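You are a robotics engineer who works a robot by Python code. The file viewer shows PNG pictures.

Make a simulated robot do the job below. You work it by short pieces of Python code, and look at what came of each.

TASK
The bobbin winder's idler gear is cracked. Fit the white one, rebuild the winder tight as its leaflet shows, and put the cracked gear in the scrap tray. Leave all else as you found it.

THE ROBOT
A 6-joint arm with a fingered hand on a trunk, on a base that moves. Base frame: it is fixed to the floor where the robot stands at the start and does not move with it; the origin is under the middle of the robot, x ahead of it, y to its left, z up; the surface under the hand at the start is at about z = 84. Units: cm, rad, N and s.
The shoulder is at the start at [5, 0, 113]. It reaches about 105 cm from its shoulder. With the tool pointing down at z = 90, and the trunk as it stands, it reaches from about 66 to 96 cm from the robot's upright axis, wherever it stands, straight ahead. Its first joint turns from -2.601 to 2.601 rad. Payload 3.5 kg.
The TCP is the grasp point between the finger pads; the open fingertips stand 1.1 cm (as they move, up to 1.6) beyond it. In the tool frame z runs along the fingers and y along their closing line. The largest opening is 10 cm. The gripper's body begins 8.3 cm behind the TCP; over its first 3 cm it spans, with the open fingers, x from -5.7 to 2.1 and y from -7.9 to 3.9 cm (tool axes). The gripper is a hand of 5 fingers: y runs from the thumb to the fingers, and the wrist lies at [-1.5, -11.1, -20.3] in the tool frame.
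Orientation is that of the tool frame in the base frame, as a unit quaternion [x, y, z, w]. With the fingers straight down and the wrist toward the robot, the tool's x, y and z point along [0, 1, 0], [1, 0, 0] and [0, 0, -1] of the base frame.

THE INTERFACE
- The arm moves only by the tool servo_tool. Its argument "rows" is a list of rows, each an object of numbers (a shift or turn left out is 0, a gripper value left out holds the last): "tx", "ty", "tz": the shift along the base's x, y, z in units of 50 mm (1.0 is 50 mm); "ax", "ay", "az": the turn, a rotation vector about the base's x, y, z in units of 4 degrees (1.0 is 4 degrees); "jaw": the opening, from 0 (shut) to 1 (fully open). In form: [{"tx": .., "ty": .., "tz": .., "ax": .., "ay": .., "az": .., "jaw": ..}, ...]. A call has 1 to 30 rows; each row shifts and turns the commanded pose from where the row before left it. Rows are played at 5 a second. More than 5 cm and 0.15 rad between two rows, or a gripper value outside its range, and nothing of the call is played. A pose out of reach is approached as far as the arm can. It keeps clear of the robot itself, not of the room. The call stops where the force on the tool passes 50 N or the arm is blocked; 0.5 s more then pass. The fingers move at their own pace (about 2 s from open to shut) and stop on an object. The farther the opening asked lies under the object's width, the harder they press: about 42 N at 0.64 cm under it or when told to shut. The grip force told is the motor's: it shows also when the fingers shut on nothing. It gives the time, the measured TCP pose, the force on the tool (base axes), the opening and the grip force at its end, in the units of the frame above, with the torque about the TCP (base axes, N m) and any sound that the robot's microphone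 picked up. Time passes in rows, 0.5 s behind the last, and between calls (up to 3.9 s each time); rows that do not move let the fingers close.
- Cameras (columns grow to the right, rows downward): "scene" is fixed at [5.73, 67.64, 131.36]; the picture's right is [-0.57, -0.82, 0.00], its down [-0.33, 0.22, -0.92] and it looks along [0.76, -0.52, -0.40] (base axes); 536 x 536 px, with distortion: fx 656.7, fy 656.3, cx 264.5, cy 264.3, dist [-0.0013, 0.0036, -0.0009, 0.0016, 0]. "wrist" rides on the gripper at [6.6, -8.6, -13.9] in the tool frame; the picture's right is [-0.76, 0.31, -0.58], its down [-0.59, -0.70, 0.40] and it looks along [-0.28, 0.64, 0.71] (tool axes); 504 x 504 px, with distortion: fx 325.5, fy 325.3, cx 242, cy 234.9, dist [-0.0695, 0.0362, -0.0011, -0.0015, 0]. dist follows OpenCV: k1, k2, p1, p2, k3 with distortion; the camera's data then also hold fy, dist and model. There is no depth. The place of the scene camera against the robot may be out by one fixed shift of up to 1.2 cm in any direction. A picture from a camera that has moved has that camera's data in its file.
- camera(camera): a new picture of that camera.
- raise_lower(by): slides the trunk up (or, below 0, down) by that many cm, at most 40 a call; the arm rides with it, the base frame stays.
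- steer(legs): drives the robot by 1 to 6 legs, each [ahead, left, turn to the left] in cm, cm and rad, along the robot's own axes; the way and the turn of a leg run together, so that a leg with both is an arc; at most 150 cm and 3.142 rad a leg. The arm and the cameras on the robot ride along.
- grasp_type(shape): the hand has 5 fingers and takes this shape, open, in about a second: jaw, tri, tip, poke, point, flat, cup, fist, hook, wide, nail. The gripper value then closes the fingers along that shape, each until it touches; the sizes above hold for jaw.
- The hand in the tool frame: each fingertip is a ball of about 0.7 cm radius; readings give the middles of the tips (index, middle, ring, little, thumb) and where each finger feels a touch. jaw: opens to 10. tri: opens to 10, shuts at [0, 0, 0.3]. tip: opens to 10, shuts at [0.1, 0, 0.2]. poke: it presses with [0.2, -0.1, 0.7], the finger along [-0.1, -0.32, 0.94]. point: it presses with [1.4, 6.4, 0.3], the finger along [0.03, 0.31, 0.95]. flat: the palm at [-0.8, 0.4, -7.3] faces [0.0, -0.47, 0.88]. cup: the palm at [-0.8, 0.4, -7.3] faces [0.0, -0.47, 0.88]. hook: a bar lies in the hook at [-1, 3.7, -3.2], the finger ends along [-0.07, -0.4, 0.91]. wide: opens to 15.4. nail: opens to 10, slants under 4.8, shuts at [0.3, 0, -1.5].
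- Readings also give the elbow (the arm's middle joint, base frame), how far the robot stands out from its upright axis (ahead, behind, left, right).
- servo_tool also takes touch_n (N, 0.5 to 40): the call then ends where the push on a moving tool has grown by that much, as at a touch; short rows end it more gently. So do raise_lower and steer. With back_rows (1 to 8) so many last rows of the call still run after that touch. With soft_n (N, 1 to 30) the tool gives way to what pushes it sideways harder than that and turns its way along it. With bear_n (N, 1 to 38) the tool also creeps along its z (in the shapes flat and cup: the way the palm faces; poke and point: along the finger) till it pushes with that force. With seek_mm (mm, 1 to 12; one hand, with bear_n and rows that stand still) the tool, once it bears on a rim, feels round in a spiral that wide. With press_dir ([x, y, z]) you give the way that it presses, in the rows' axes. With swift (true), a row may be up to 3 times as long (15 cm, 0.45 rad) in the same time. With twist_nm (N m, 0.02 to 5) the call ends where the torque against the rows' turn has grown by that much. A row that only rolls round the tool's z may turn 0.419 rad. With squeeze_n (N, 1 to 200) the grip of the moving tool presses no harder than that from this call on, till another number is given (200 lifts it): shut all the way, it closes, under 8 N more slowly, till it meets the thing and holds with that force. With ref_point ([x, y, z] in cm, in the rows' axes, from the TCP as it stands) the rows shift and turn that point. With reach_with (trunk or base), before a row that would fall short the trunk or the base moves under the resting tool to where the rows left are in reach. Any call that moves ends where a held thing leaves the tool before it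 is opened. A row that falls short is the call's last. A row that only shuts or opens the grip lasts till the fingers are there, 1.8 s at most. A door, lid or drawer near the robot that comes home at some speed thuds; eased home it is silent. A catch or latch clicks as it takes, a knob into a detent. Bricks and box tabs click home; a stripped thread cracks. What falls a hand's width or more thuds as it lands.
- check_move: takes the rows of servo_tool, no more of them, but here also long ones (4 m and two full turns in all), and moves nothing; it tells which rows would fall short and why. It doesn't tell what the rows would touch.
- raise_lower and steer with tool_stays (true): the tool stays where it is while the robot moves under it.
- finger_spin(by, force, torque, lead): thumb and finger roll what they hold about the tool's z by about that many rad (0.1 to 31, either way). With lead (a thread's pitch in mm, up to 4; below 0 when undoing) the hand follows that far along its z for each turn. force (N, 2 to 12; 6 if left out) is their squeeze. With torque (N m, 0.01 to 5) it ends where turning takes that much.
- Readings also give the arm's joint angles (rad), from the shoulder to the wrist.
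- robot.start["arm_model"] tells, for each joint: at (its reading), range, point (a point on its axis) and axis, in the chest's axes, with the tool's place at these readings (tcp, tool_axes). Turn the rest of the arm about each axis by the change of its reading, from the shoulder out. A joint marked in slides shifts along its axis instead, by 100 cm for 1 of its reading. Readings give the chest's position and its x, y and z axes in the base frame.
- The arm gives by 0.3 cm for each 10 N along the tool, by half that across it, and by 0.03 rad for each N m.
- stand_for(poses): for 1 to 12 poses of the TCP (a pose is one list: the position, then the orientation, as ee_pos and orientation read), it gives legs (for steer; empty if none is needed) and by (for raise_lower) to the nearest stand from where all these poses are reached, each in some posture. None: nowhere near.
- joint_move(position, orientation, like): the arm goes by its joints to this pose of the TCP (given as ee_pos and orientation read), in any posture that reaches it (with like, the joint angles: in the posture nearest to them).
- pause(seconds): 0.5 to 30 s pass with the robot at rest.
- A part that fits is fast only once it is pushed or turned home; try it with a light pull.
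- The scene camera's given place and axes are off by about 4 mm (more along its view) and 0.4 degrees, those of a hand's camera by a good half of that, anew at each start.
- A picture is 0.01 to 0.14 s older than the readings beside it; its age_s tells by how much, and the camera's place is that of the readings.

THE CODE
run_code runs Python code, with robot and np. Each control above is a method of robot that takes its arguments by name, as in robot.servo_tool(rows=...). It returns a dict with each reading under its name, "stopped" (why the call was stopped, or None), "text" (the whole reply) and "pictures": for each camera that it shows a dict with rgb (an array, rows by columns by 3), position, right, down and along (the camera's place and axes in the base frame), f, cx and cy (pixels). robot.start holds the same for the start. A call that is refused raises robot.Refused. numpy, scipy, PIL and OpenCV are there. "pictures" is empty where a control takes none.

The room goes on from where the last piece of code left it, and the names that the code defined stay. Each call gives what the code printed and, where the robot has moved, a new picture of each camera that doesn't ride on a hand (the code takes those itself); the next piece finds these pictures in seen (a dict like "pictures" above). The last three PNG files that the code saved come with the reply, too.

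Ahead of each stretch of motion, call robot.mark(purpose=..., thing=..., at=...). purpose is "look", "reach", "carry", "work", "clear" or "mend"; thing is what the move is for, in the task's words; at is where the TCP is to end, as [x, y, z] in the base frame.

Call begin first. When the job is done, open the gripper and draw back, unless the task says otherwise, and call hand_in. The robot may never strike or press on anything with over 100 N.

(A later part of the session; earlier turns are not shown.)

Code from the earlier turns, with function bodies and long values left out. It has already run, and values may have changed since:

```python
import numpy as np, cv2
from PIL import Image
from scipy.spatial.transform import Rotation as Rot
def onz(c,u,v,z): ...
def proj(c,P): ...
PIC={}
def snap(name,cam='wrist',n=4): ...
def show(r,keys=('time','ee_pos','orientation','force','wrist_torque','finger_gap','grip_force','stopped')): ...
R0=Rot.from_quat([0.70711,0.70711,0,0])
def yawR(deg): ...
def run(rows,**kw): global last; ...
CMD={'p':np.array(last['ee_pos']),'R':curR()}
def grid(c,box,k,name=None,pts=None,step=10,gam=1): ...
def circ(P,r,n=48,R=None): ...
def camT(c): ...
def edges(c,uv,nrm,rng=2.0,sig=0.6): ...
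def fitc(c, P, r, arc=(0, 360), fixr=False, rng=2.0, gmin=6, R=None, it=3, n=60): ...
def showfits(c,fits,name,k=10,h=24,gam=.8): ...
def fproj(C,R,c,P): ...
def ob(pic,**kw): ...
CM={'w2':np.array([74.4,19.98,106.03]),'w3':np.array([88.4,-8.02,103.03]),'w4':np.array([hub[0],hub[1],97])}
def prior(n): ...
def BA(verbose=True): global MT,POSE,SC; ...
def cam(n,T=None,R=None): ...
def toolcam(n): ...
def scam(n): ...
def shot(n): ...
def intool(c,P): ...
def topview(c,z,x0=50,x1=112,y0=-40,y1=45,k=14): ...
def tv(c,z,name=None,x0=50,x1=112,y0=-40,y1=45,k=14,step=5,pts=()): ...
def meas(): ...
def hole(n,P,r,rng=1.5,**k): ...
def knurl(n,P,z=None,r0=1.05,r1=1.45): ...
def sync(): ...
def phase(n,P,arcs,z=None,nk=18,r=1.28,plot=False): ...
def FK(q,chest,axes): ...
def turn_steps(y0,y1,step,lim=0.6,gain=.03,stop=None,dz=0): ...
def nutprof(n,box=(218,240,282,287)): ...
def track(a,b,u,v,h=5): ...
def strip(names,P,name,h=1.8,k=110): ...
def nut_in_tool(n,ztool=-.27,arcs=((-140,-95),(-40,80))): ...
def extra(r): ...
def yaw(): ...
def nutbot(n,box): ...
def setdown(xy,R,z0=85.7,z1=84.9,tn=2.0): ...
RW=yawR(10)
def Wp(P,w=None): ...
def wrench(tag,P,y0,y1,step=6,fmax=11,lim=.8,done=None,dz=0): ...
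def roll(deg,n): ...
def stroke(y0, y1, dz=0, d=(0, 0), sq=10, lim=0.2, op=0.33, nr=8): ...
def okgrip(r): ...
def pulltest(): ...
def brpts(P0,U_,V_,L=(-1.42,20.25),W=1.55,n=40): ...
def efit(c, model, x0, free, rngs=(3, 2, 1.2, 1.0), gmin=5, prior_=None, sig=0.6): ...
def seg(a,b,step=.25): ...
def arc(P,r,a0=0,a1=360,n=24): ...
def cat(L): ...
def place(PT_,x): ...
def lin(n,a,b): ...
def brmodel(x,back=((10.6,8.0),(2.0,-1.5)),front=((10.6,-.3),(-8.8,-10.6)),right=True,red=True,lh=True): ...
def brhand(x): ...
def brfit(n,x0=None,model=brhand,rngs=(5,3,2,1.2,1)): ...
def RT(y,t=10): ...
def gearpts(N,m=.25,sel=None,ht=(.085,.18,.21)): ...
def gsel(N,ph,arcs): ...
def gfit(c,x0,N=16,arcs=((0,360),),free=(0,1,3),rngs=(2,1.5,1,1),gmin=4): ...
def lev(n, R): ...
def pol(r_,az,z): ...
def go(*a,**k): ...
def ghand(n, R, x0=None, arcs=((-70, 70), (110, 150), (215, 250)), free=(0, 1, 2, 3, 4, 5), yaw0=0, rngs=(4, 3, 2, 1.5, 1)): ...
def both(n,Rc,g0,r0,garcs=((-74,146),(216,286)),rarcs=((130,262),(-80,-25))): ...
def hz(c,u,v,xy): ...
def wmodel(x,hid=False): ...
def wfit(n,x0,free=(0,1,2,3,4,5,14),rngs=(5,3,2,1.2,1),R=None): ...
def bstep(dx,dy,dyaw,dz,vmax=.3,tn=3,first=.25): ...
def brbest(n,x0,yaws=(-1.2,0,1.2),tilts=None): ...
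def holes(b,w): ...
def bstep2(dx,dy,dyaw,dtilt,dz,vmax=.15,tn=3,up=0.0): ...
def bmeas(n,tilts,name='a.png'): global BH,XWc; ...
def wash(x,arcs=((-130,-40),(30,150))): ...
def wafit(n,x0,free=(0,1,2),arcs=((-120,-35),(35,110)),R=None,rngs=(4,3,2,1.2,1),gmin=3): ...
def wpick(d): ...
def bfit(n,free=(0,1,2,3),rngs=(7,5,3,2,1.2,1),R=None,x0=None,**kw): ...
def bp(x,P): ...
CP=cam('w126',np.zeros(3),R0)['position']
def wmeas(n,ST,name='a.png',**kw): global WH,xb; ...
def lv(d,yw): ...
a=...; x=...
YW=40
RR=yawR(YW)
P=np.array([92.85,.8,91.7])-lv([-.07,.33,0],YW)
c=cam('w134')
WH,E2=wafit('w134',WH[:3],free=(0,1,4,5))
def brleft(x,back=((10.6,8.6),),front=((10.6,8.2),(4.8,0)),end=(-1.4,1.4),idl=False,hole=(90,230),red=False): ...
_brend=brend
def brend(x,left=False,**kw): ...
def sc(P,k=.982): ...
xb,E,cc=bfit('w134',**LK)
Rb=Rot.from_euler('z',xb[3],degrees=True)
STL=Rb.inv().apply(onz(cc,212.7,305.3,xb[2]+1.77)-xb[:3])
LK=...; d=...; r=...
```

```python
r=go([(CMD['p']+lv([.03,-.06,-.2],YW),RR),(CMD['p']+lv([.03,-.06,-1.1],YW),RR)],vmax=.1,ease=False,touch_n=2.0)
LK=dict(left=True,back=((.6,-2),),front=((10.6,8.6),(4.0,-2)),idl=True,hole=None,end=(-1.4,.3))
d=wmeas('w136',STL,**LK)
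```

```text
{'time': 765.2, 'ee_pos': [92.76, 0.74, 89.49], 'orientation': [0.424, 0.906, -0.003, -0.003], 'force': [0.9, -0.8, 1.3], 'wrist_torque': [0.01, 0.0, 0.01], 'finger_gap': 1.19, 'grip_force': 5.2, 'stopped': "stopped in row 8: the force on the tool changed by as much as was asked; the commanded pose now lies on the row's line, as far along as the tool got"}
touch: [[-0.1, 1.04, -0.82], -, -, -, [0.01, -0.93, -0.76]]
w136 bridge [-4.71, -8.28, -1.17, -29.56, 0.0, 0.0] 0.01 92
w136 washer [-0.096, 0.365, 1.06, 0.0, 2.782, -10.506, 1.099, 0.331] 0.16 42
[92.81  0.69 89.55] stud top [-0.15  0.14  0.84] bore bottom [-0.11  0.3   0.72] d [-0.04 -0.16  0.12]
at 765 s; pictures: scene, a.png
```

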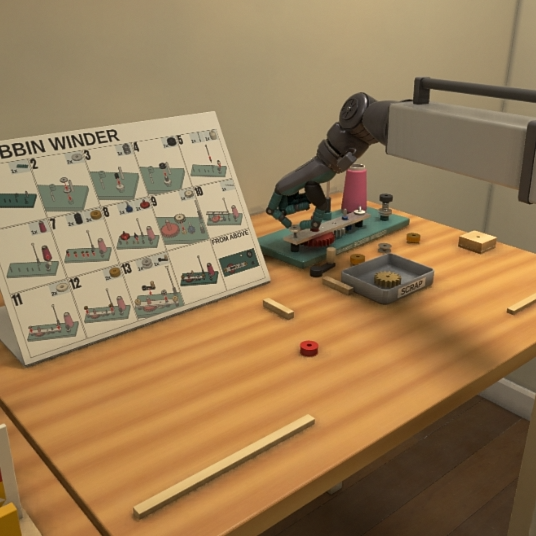

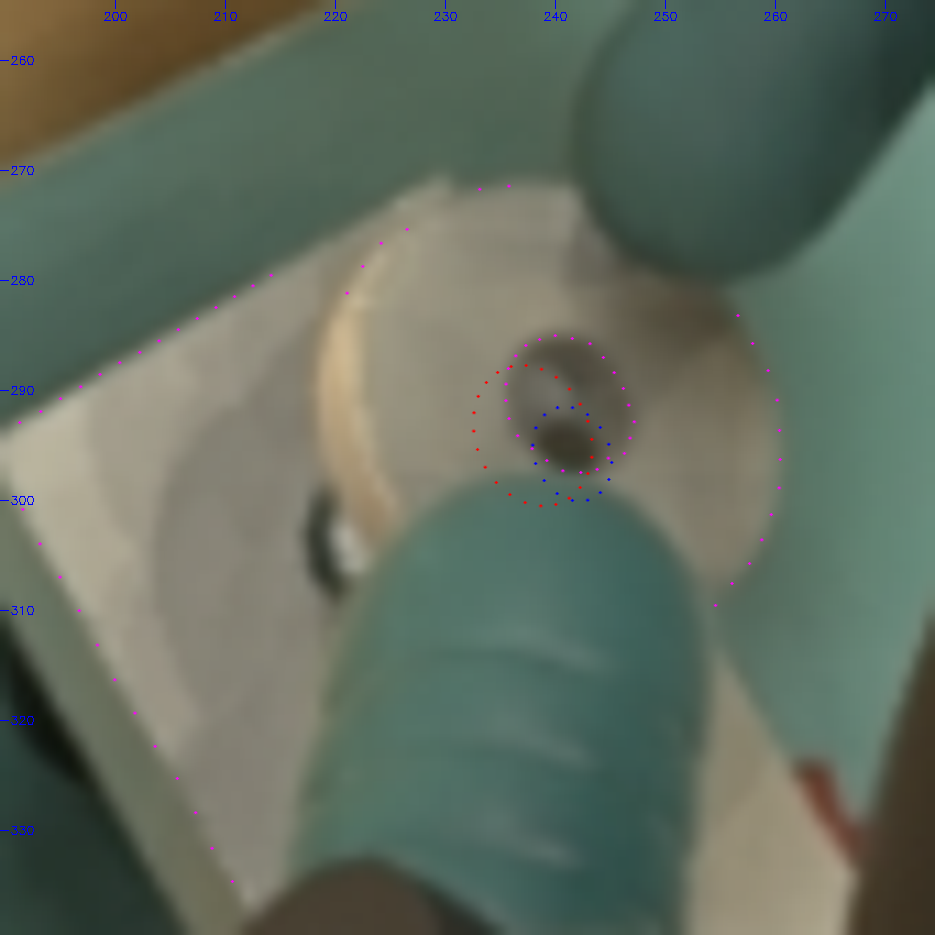

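```python
p=CMD['p']+lv([-.02,-.17,0],YW)
r=go([(CMD['p']+[0,0,.14],RR),(p+[0,0,.14],RR),(p+[0,0,-.6],RR)],vmax=.09,ease=False,touch_n=3.0)
d=wmeas('w137',STL,**LK)
```

```text
{'time': 768.0, 'ee_pos': [92.97, 0.75, 89.03], 'orientation': [0.424, 0.906, -0.003, -0.003], 'force': [1.3, 0.0, 0.6], 'wrist_torque': [0.0, 0.02, 0.0], 'finger_gap': 1.19, 'grip_force': 5.0, 'stopped': None}
touch: [[-0.02, 1.17, -0.84], -, -, -, [-0.12, -0.91, -0.69]]
w137 bridge [-4.75, -8.13, -0.63, -29.51, 0.0, 0.0] 0.08 91
w137 washer [-0.064, 0.305, 1.06, 0.0, 6.031, -8.296, 1.099, 0.331] 0.33 37
[92.89  0.61 88.97] stud top [-0.2   0.29  1.36] bore bottom [-0.1   0.25  0.72] d [-0.1   0.03  0.65]
at 768 s; pictures: scene, a.png
```

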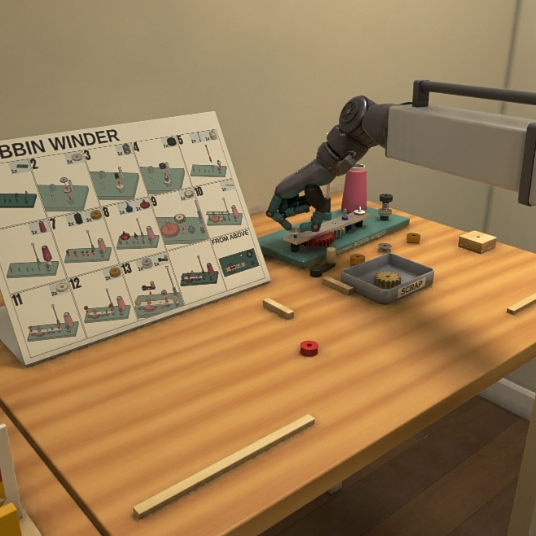

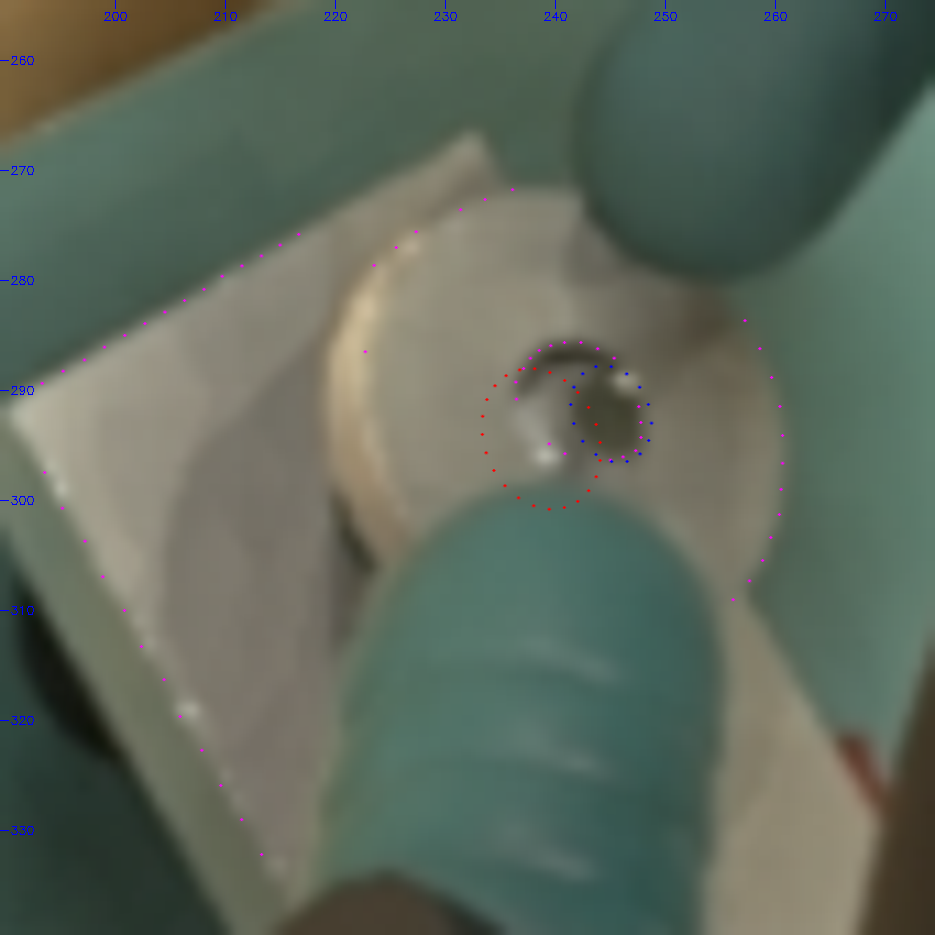

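```python
r=go([(CMD['p']+lv([-.05,0,-.2],YW),RR),(CMD['p']+lv([-.05,0,-.9],YW),RR)],vmax=.17,ease=False,touch_n=3)
robot.mark(purpose='clear',thing='left washer',at=[91,-1,94.5])
r=run([{'jaw':.27},{},{}]);show(r);print(r.get('touch'))
r=go([(CMD['p']+[0,0,2.6],RR),([92.3,.4,92.5],RR)],vmax=1.2)
c=shot('w138');grid(c,(150,250,270,370),7,'a.png',gam=.8)
for n in ['w53','w54','w55','w67','w52','w66','w45','w58']: print(n,PIC[n]['tcp'],np.degrees((Rot.from_quat(PIC[n]['q'])*R0.inv()).as_rotvec()).round(1),PIC[n]['tips'][0],PIC[n]['tips'][1],PIC[n]['tips'][4])
grid(cam('w54'),(100,150,400,450),3,'b.png',step=20);grid(cam('w55'),(100,150,400,450),3,'c.png',step=20)
```

```text
{'time': 769.6, 'ee_pos': [92.92, 0.6, 88.28], 'orientation': [0.424, 0.906, -0.003, -0.003], 'force': [1.4, 1.0, 0.4], 'wrist_torque': [0.02, 0.0, 0.02], 'finger_gap': 1.19, 'grip_force': 4.7, 'stopped': None}
touch: [[-0.12, 1.05, -0.69], -, -, -, [-0.02, -0.87, -0.76]]
{'time': 771.5, 'ee_pos': [92.96, 0.57, 88.26], 'orientation': [0.424, 0.906, -0.003, -0.003], 'force': [1.6, 0.1, -1.0], 'wrist_torque': [0.01, 0.0, 0.01], 'finger_gap': 2.7, 'grip_force': 0.1, 'stopped': None}
None
{'time': 773.0, 'ee_pos': [92.3, 0.56, 92.61], 'orientation': [0.425, 0.905, -0.003, -0.003], 'force': [0.5, -0.1, 0.6], 'wrist_torque': [0.03, 0.04, 0.05], 'finger_gap': 2.7, 'grip_force': 0.0, 'stopped': None}
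w138 cmd [92.3  0.4 92.5] cam [92.42  0.51 92.52] tcp [92.3   0.56 92.61] tips [0.28, 2.1, -1.26] [0.25, -2.18, -1.48]
w53 [85.38 -7.69 85.58] [ 0.2 -0.2 10. ] [0.07, 2.39, 0.27] [-0.75, -1.53, -4.92] [0.01, -0.75, -0.03]
w54 [85.16 -7.6  85.24] [ 0.2 -0.2 10. ] [0.04, 1.57, 0.23] [-0.75, -1.53, -4.92] [0.01, -1.91, 0.28]
w55 [85.42 -7.71 88.41] [ 0.2 -0.2 10. ] [0.01, 2.77, 0.41] [-0.9, -1.24, -3.4] [-0.01, -2.89, 0.37]
w67 [ 87.11 -23.95  85.27] [-0.2  0.1 10. ] [0.81, 1.61, 0.37] [-0.92, 1.41, 0.39] [-0.04, -1.72, 0.19]
w52 [93.    0.9  92.31] [-1.5 -1.3 71.9] [0.07, 2.33, 0.38] [-0.75, -1.53, -4.92] [0.06, -0.85, 0.01]
w66 [ 96.18 -17.57  92.26] [ 0.   0.  50.1] [0.81, 1.61, 0.37] [-0.9, 1.3, 0.34] [0.06, -1.8, 0.16]
w45 [92.99  0.84 90.05] [-0.5  0.  10.1] [0.03, 2.37, 0.42] [-0.91, -1.25, -3.17] [-0.1, -2.44, 0.29]
w58 [ 95.97 -17.53  89.93] [ -0.2  -0.2 -24.9] [0.8, 2.45, 0.38] [-0.87, 2.44, 0.32] [-0.06, -2.42, 0.41]
at 773 s; pictures: scene, a.png, b.png, c.png
```

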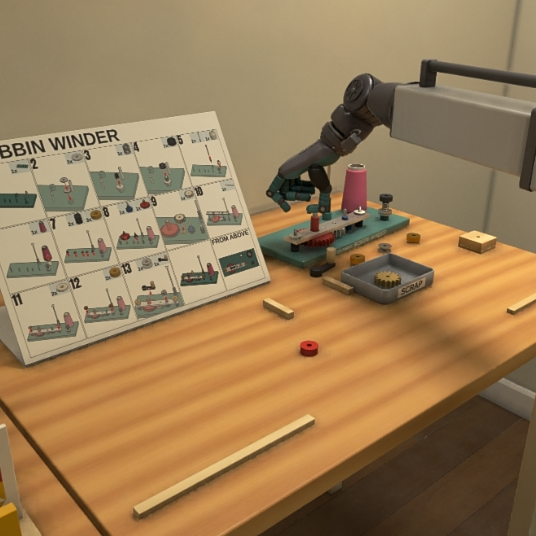

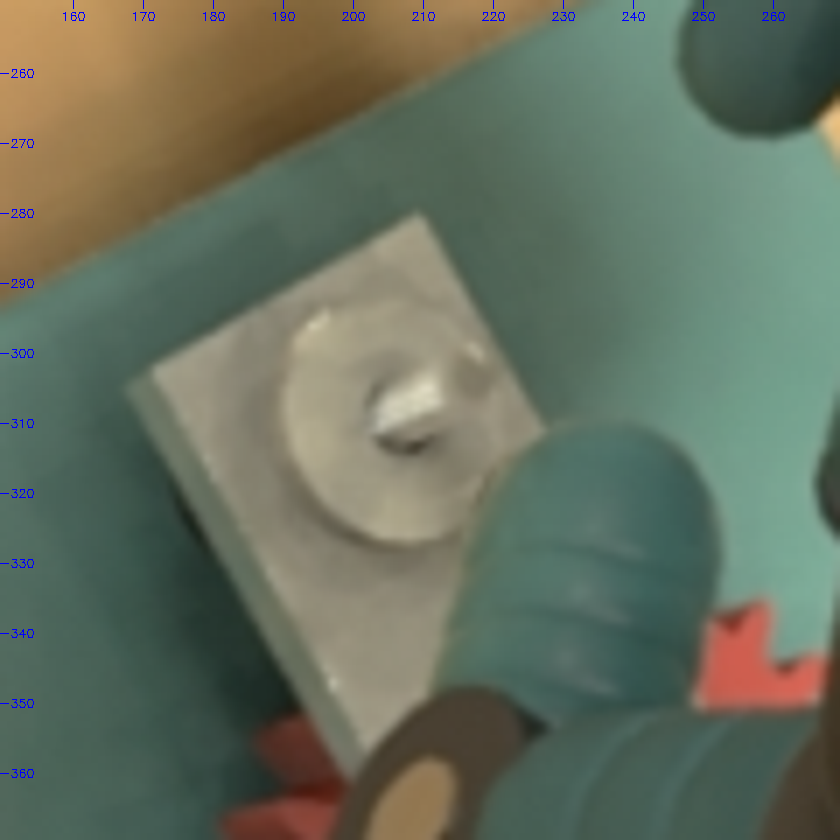

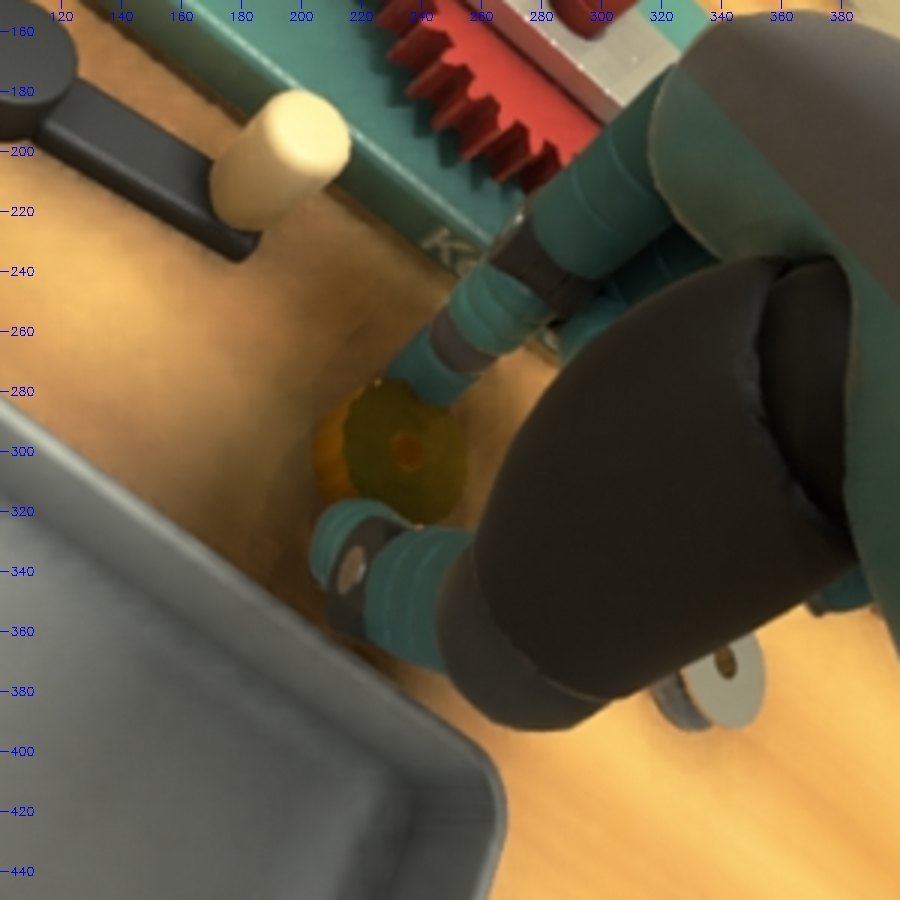

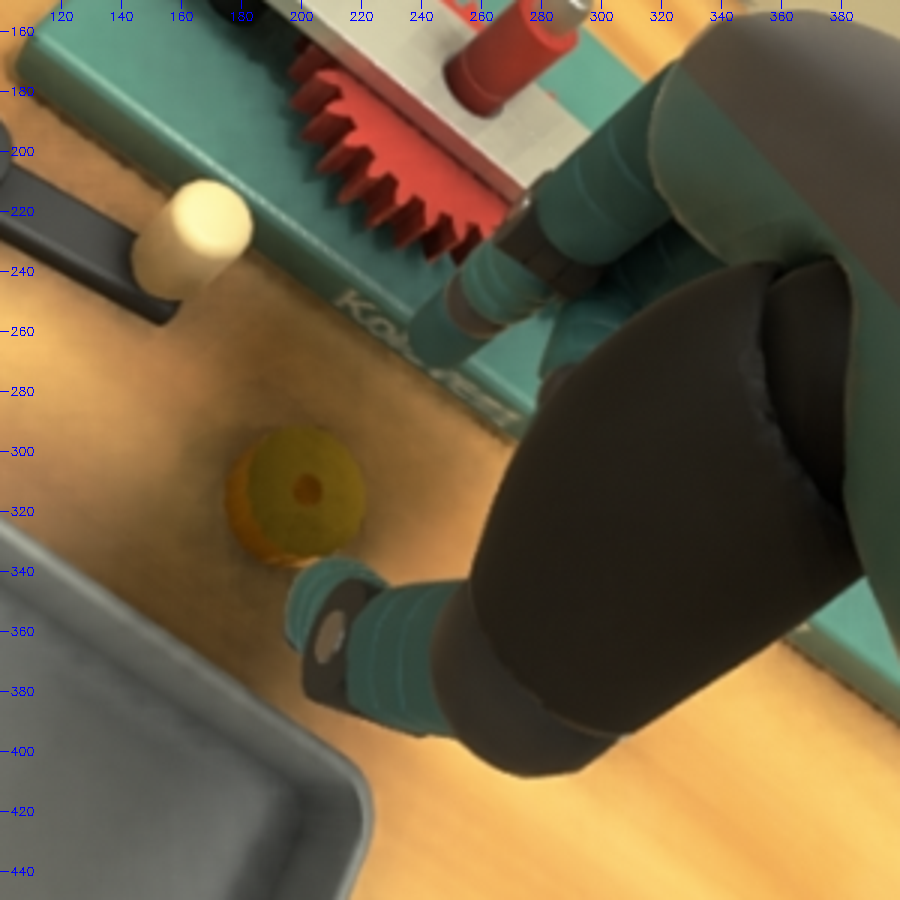

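```python
robot.mark(purpose='reach',thing='left thumb nut',at=[85.15,-7.6,85.3])
r=go([([90,-1.5,94.3],yawR(32)),([85.5,-7,93.5],RW)],vmax=2.5)
last=robot.grasp_type(shape='tri');show(last)
r=go([([85.2,-7.55,90.5],RW)],jaw=.34,vmax=.6)
r=go([([85.15,-7.6,87.3],RW)],jaw=.34,vmax=1.3);print(r['fingertips'])
snap('w139',n=8);CM['w139']=CMD['p'].copy();c=cam('w139');print(c['T'])
grid(c,(150,230,310,390),6,'a.png',gam=.7)
```

```text
{'time': 774.6, 'ee_pos': [85.55, -6.95, 93.63], 'orientation': [0.644, 0.765, -0.003, -0.003], 'force': [-0.3, 0.7, -0.4], 'wrist_torque': [0.02, -0.02, 0.02], 'finger_gap': 2.7, 'grip_force': 0.0, 'stopped': None}
{'time': 775.5, 'ee_pos': [85.54, -6.93, 93.65], 'orientation': [0.644, 0.765, -0.003, -0.003], 'force': [-0.2, -0.5, -0.7], 'wrist_torque': [0.02, 0.02, 0.03], 'finger_gap': 9.64, 'grip_force': 0.0, 'stopped': None}
{'time': 777.4, 'ee_pos': [85.39, -7.52, 90.68], 'orientation': [0.644, 0.765, -0.003, -0.003], 'force': [-0.2, 0.4, -0.4], 'wrist_torque': [-0.03, -0.01, -0.05], 'finger_gap': 3.44, 'grip_force': 0.1, 'stopped': None}
{'time': 778.6, 'ee_pos': [85.45, -7.44, 87.38], 'orientation': [0.644, 0.765, -0.003, -0.003], 'force': [-0.7, 0.8, 0.0], 'wrist_torque': [0.03, 0.01, 0.0], 'finger_gap': 3.37, 'grip_force': 0.0, 'stopped': None}
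[[0.94, 2.37, 0.35], [-0.89, 2.45, 0.29], [-2.41, -1.69, -4.11], [-3.34, -1.57, -4.8], [0.06, -2.5, 0.29]]
[85.32 -7.51 87.29]
at 779 s; pictures: scene, a.png
```

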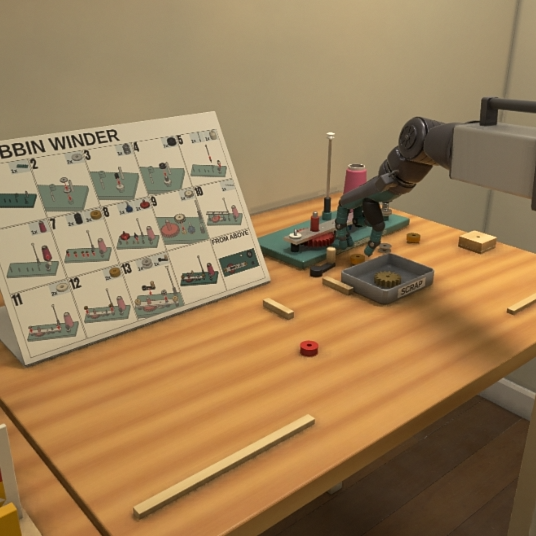

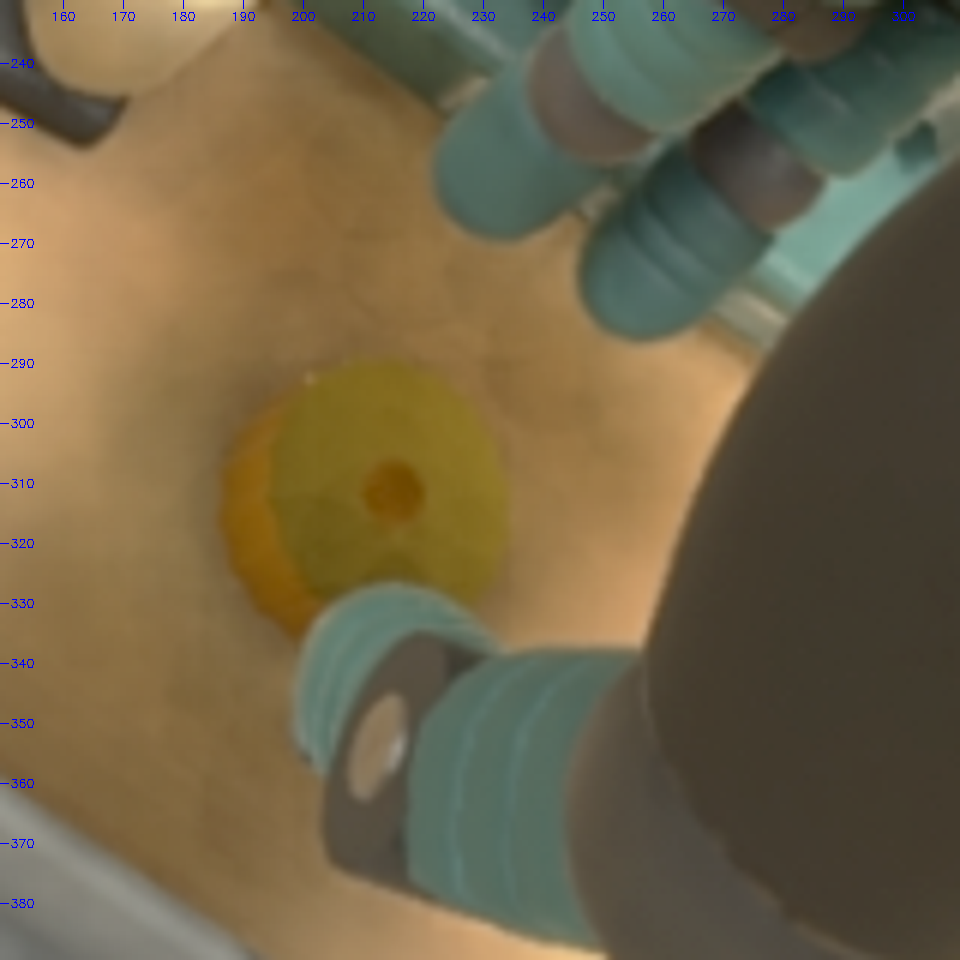

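```python
def disc(x,arcs,hole=True):
    L=[arc([0,0,0],x[6],a,b,int((b-a)/6)) for a,b in arcs]+([arc([0,0,0],x[7],n=24)] if hole else []);return place(cat(L),x)
def dfit(n,x0,r,h,free=(0,1,2),arcs=((-120,110),),R=None,rngs=(4,3,2,1.2,1),gmin=2,hole=True,sig=.5):
    cc=cam(n,np.zeros(3),R0 if R is None else R);y=np.r_[x0,np.zeros(6-len(x0)),r,h]
    x,E,e,m=efit(cc,lambda x:disc(x,arcs,hole),y,list(free),rngs=rngs,gmin=gmin,sig=sig);print(n,'disc',np.round(x,3).tolist(),round(e,2),m);return x,E
cc=cam('w139',np.zeros(3),R0);z=85.45-87.32
x,E=dfit('w139',onz(cc,215,311.5,z),1.28,.33,free=(0,1,6,7),arcs=((-140,120),))
a=grid(cc,(175,275,255,355),7,pts=[(E,)],gam=.7)
cc=cam('w67',np.zeros(3),R0);b=grid(cc,(195,255,275,335),7,gam=.7)
Image.fromarray(np.hstack([a,b])).save('a.png')
snap('s83','scene',n=8);grid(scam('s83'),(395,222,431,252),24,'b.png',gam=.8)
s=scam('s83');print([ (z,proj(s,[87.15,-23.85,z]).round(1)) for z in (84.2,85.2,85.5)])
```

```text
w139 disc [-0.28, -0.023, -1.87, 0.0, 0.0, 0.0, 1.301, 0.316] 0.28 60
[(84.2, array([[412.4, 241. ]])), (85.2, array([[412.9, 236.2]])), (85.5, array([[413.1, 234.8]]))]
at 779 s; pictures: a.png, b.png
```

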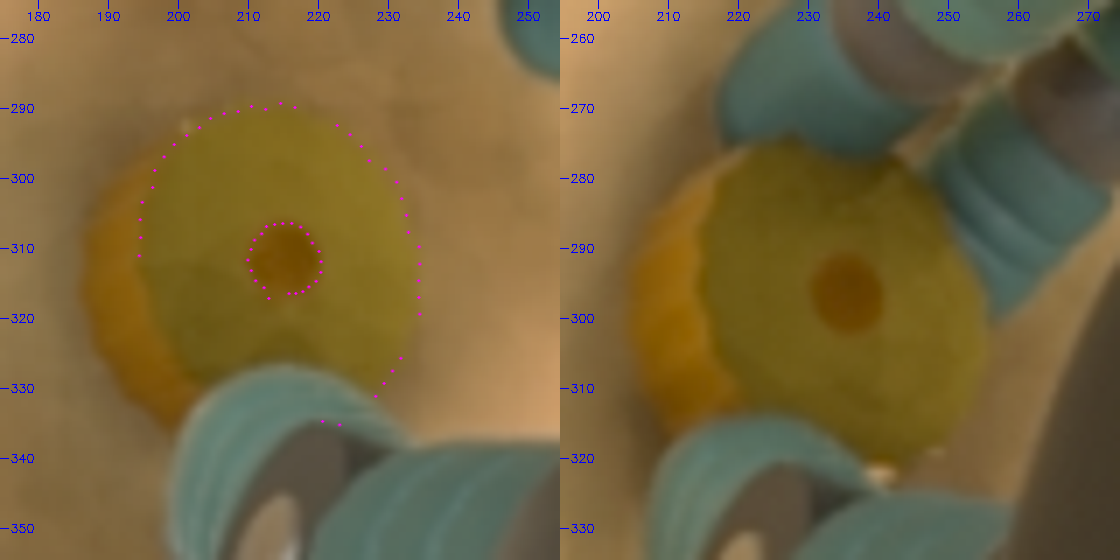

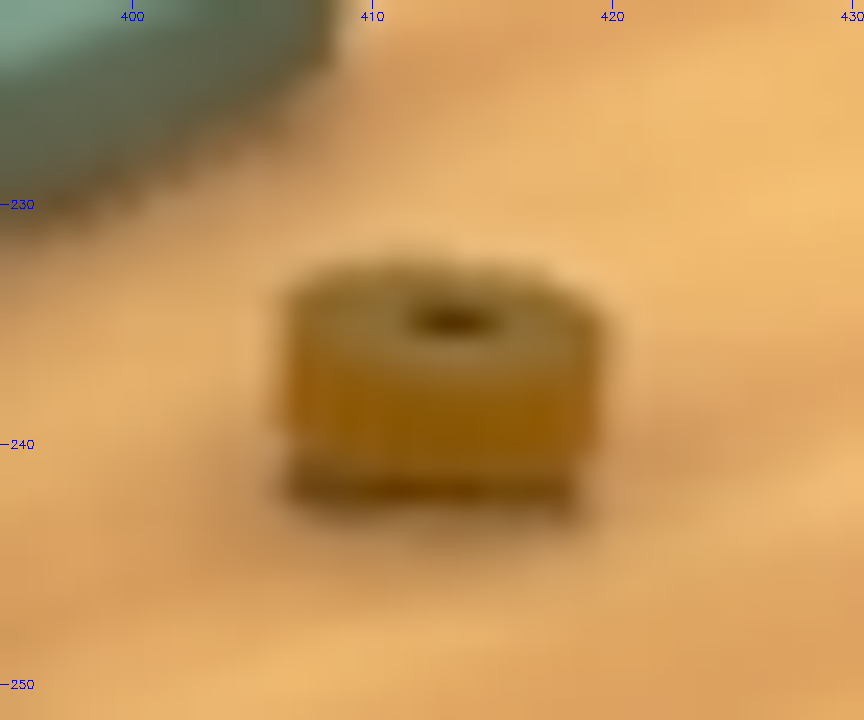

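```python
p=CMD['p']+lv([-.36,0,-1.95],10)
r=go([(p+[0,0,.9],RW),(p,RW)],vmax=.45,touch_n=2.2)
r=run([{'jaw':0.0},{},{}],squeeze_n=10);show(r);print(r['fingertips'],r.get('touch'),r.get('mean force'))
snap('w140',n=8);CM['w140']=CMD['p'].copy();c=cam('w140');print(c['T']);cc=cam('w140',np.zeros(3),R0)
NH,E=dfit('w140',[.1,0,85.5-c['T'][2]],1.29,.31,free=(0,1),arcs=((-130,-60),(50,120)),rngs=(6,4,3,2,1.2,1));a=grid(cc,(195,255,275,335),7,pts=[(E,)],gam=.7)
robot.mark(purpose='carry',thing='left thumb nut',at=[92.85,.75,90.5])
r=go([(CMD['p']+[0,0,3.5],RW)],vmax=1);print(r['fingertips'])
snap('w141',n=8);CM['w141']=CMD['p'].copy();cc=cam('w141',np.zeros(3),R0)
NH2,E=dfit('w141',NH[:3],1.29,.31,free=(0,1),arcs=((-130,-60),(50,120)));b=grid(cc,(195,255,275,335),7,pts=[(E,)],gam=.7)
Image.fromarray(np.hstack([a,b])).save('a.png')
```

```text
{'time': 780.2, 'ee_pos': [84.93, -7.58, 85.44], 'orientation': [0.644, 0.765, -0.003, -0.003], 'force': [0.5, 0.5, 1.2], 'wrist_torque': [-0.02, -0.02, 0.0], 'finger_gap': 3.36, 'grip_force': 0.0, 'stopped': None}
{'time': 782.1, 'ee_pos': [84.97, -7.6, 85.44], 'orientation': [0.644, 0.765, -0.003, -0.003], 'force': [0.5, -0.4, 0.5], 'wrist_torque': [0.02, 0.01, -0.01], 'finger_gap': 1.92, 'grip_force': 10.2, 'stopped': None}
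[[0.9, 1.44, 0.43], [-0.88, 1.73, 0.33], [-2.25, -2.01, -4.96], [-3.03, -1.77, -5.96], [0.14, -1.69, 0.23]] [[0.59, 1.14, 0.44], [-0.6, 1.22, 0.31], None, None, [-0.02, -1.07, 0.15]] [-0.09, 0.07, 0.12]
[84.9  -7.61 85.4 ]
w140 disc [0.026, -0.007, 0.097, 0.0, 0.0, 0.0, 1.29, 0.31] 0.25 44
{'time': 783.5, 'ee_pos': [84.9, -7.52, 89.06], 'orientation': [0.644, 0.765, -0.003, -0.003], 'force': [0.2, -0.5, -0.9], 'wrist_torque': [-0.03, 0.02, -0.02], 'finger_gap': 1.95, 'grip_force': 9.9, 'stopped': None}
touch: [[0.61, 1.09, 0.41], [-0.65, 1.23, 0.25], -, -, [0.02, -1.06, 0.16]]
[[0.9, 1.44, 0.43], [-0.88, 1.73, 0.33], [-2.3, -2.05, -5.44], [-3.23, -1.67, -6.33], [0.14, -1.69, 0.23]]
w141 disc [0.026, 0.005, 0.097, 0.0, 0.0, 0.0, 1.29, 0.31] 0.29 45
at 784 s; pictures: scene, a.png
```

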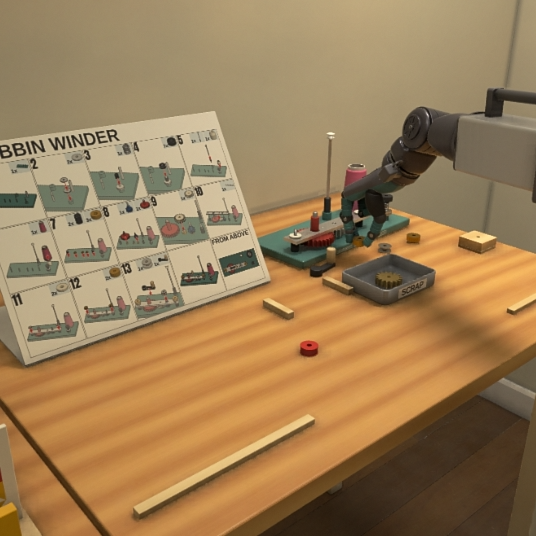

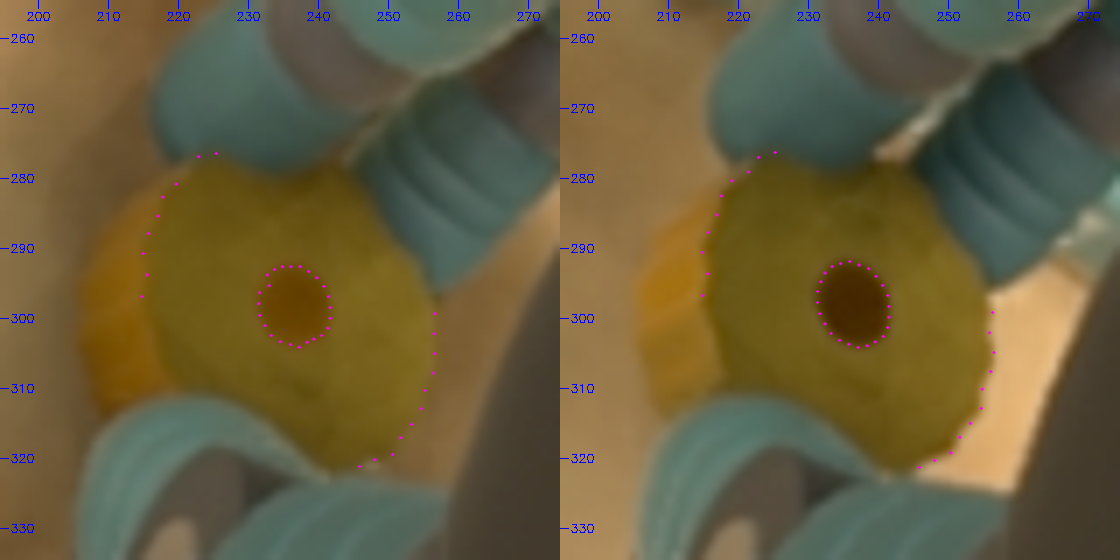

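```python
YW=65;RR=yawR(YW)
P=np.array([92.7,.8,92.1])
r=go([([86.5,-5,92.5],yawR(25)),([91,-.2,93.4],yawR(55)),(P+[0,0,.8],RR),(P,RR)],vmax=2.2)
snap('w142',n=8);CM['w142']=CMD['p'].copy();c=cam('w142');print(c['T'],r['fingertips'])
NH2,E2=dfit('w142',NH[:3],1.29,.31,free=(0,1),arcs=((-130,-60),(50,120)))
grid(c,(100,220,380,504),4,'a.png',pts=[(E2,)],gam=.8)
```

```text
{'time': 785.9, 'ee_pos': [93.09, 0.9, 92.22], 'orientation': [0.219, 0.976, -0.004, -0.004], 'force': [-0.2, -0.3, -0.1], 'wrist_torque': [0.0, 0.02, -0.01], 'finger_gap': 1.95, 'grip_force': 10.0, 'stopped': None}
touch: [[0.54, 1.1, 0.42], [-0.63, 1.22, 0.29], -, -, [-0.01, -1.09, 0.3]]
[92.95  0.88 92.15] [[0.9, 1.44, 0.43], [-0.88, 1.73, 0.33], [-2.3, -2.05, -5.44], [-3.23, -1.67, -6.33], [0.14, -1.69, 0.23]]
w142 disc [0.03, 0.01, 0.097, 0.0, 0.0, 0.0, 1.29, 0.31] 0.22 45
at 786 s; pictures: scene, a.png
```

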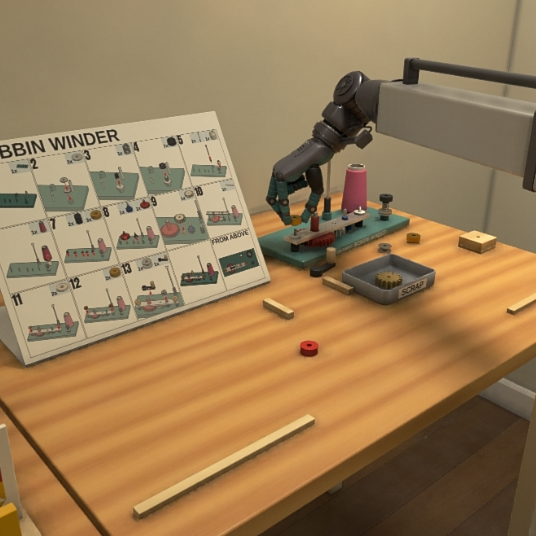

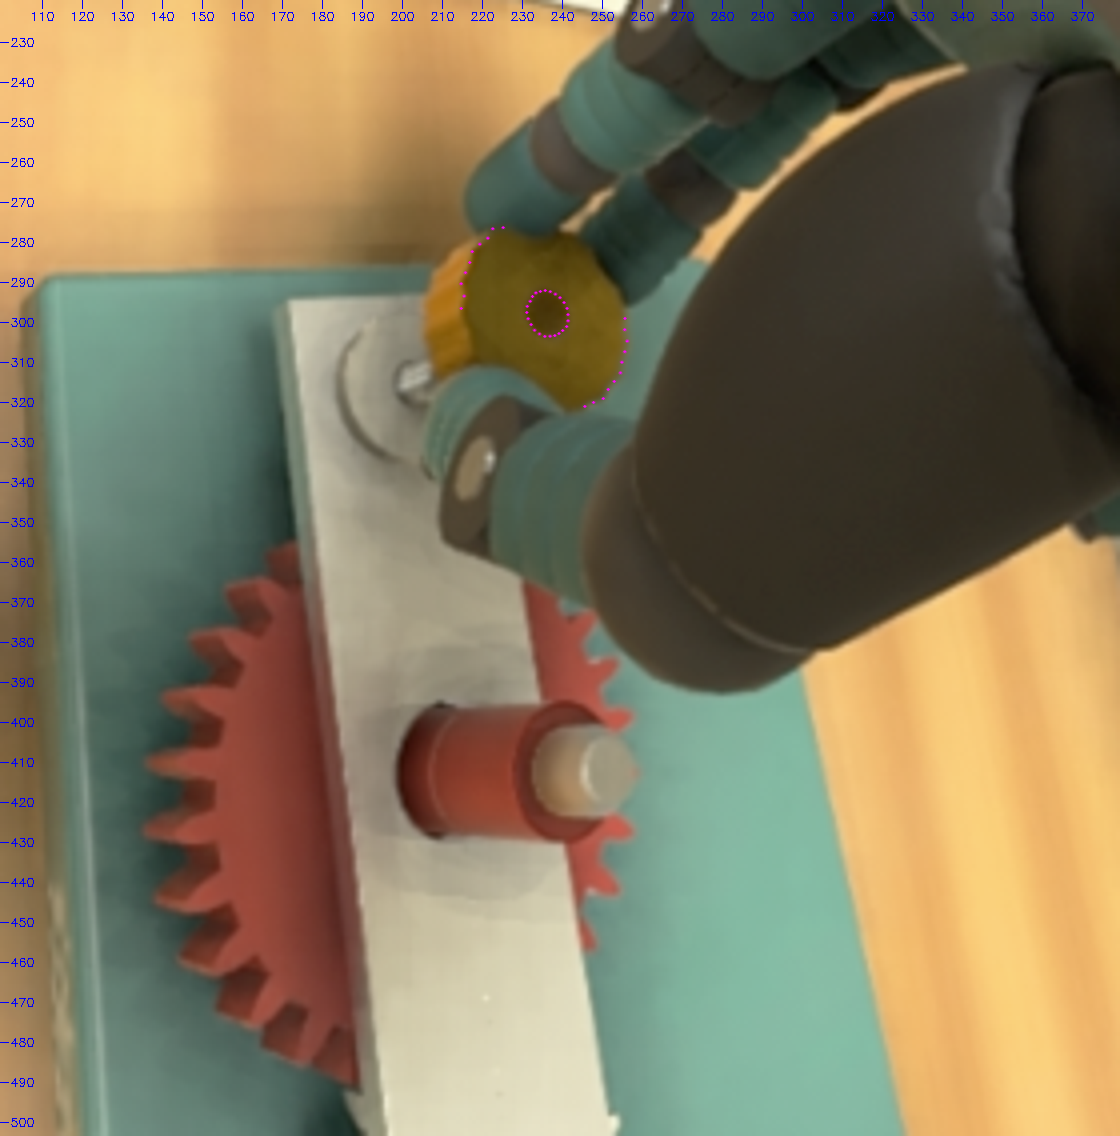

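```python
LK=dict(left=True,back=((6.3,5.6),(2.8,.5)),front=((10.6,.5),),idl=False,hole=None,end=(-1.4,.3),red=(120,240))
xb,E,cc=bfit('w142',**LK)
s=sc(bp(xb,STL));print('stud',s,'nut',NH2[:3],'d',s-(NH2[:3]-[0,0,1.35]))
grid(cc,(150,270,290,504),4,'a.png',pts=[(E,),(proj(cc,circ(bp(xb,[0,9.55,.35]),.31,16)),(0,0,255)),(proj(cc,circ(bp(xb,[0,9.55,.35]),1.12,40)),(0,0,255))],gam=.8)
# right nut on its stud, seen with the bridge
for n in ['w57','w58']:
    xb2,E,c2=bfit(n,back=(1,8),front=(1,8),end=None)
    st=sc(bp(xb2,[0.03,-9.5,0]));print(n,'stud foot',st)
    x,E2=dfit(n,st+[0,0,1.7],1.29,.31,free=(0,1,2),arcs=((-130,-60),(-30,120)) if n=='w57' else ((-130,120),),hole=False,rngs=(5,4,3,2,1.2,1))
    print('  nut-stud',x[:3]-st)
    grid(c2,(170,250,280,350),8,'b.png' if n=='w57' else 'c.png',pts=[(E2,),(E,(0,0,255))],gam=.8)
x,E2=dfit('w142',NH[:3],1.29,.31,free=(0,1,2),arcs=((-130,-60),(50,120)),hole=False)
x,E2=dfit('w141',NH[:3],1.29,.31,free=(0,1,2),arcs=((-130,-60),(50,120)),hole=False)
```

```text
w142 bridge [-7.91, -5.5, -3.84, -54.54, 0.0, 0.0] 0.1 95
stud [-0.28  0.15 -1.78] nut [0.03 0.01 0.1 ] d [-0.31  0.14 -0.53]
w57 bridge [-5.59, 7.86, -4.26, 35.18, 0.0, 0.0] 0.1 84
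w57 stud foot [-0.24  0.23 -3.94]
w57 disc [-0.339, 0.263, -2.082, 0.0, 0.0, 0.0, 1.29, 0.31] 0.25 32
  nut-stud [-0.1   0.04  1.85]
w58 bridge [-5.1, 7.78, -1.62, 34.95, 0.0, 0.0] 0.1 84
w58 stud foot [ 0.21  0.12 -1.35]
w58 disc [0.233, 0.108, 0.357, 0.0, 0.0, 0.0, 1.29, 0.31] 0.15 40
  nut-stud [ 0.02 -0.02  1.71]
w142 disc [-0.03, 0.056, 0.187, 0.0, 0.0, 0.0, 1.29, 0.31] 0.3 20
w141 disc [-0.08, 0.092, 0.273, 0.0, 0.0, 0.0, 1.29, 0.31] 0.29 21
at 786 s; pictures: a.png, b.png, c.png
```

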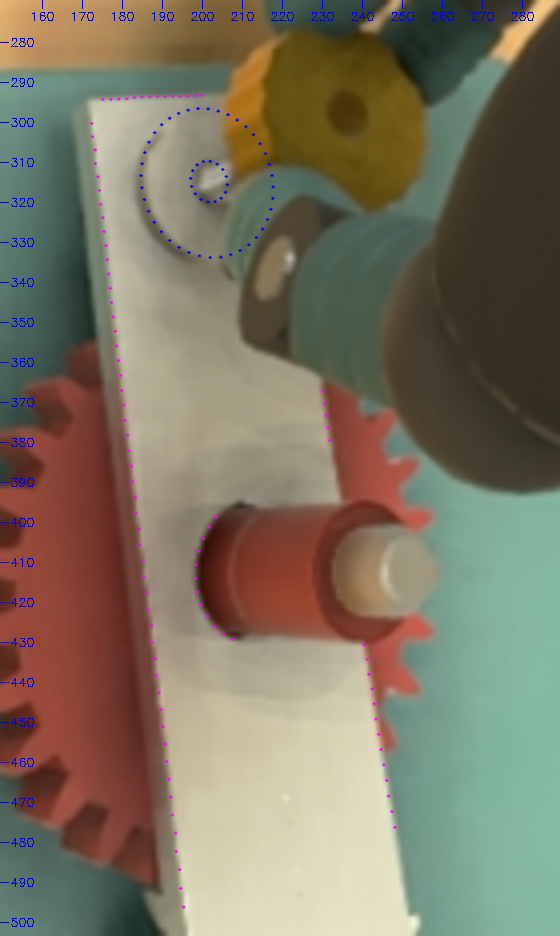

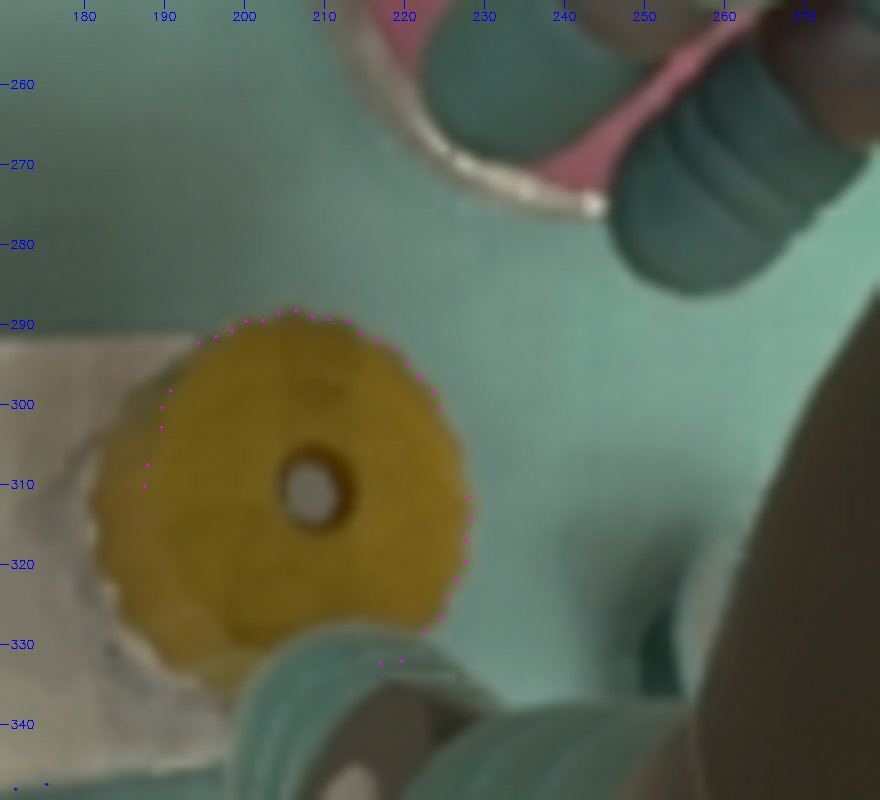

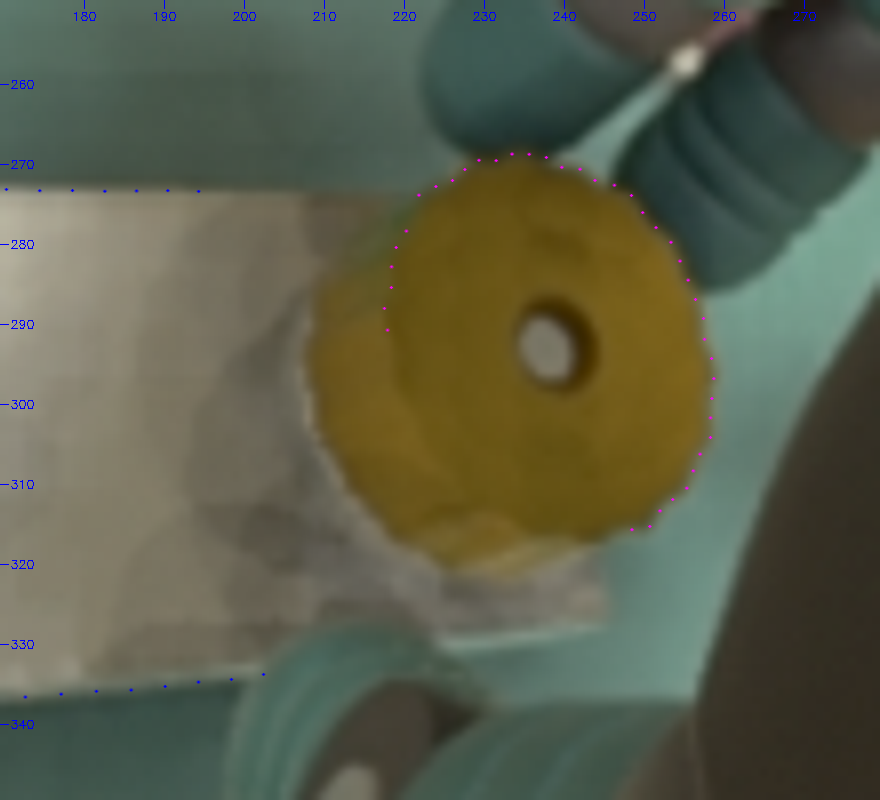

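```python
NZ=.15
def nmeas(n,ST,name='a.png',**kw):
    global NH,xb
    snap(n,n=8);CM[n]=CMD['p'].copy();c=cam(n)
    xb,E,cc=bfit(n,**kw);NH,E2=dfit(n,np.r_[NH[:2],NZ],1.29,.31,free=(0,1),arcs=((-130,-60),(50,120)))
    s=sc(bp(xb,ST));h=NH[:3]-[0,0,1.35];d=s-h;print(c['T'],'stud top',s,'bore bottom',h,'d',d)
    grid(cc,(160,250,290,370),8,name,pts=[(E,),(E2,),(proj(cc,circ(s,.22,16)),(0,0,255)),(proj(cc,circ(h,.33,24)),(255,0,0))],gam=.8);return d
r=go([(CMD['p']+lv([-.28,.11,-.3],YW),RR)],vmax=.15,touch_n=2)
d=nmeas('w143',STL,**LK)
```

```text
{'time': 787.1, 'ee_pos': [92.57, 0.72, 91.82], 'orientation': [0.22, 0.975, -0.005, -0.004], 'force': [-0.8, -0.2, 0.0], 'wrist_torque': [-0.02, -0.05, 0.0], 'finger_gap': 1.95, 'grip_force': 10.0, 'stopped': None}
touch: [[0.52, 1.13, 0.36], [-0.59, 1.26, 0.33], -, -, [0.0, -1.14, 0.15]]
w143 bridge [-7.53, -5.79, -3.55, -54.36, 0.0, 0.0] 0.1 95
w143 disc [-0.009, 0.033, 0.15, 0.0, 0.0, 0.0, 1.29, 0.31] 0.32 45
[92.54  0.69 91.81] stud top [ 0.08 -0.11 -1.5 ] bore bottom [-0.01  0.03 -1.2 ] d [ 0.08 -0.14 -0.3 ]
at 787 s; pictures: scene, a.png
```

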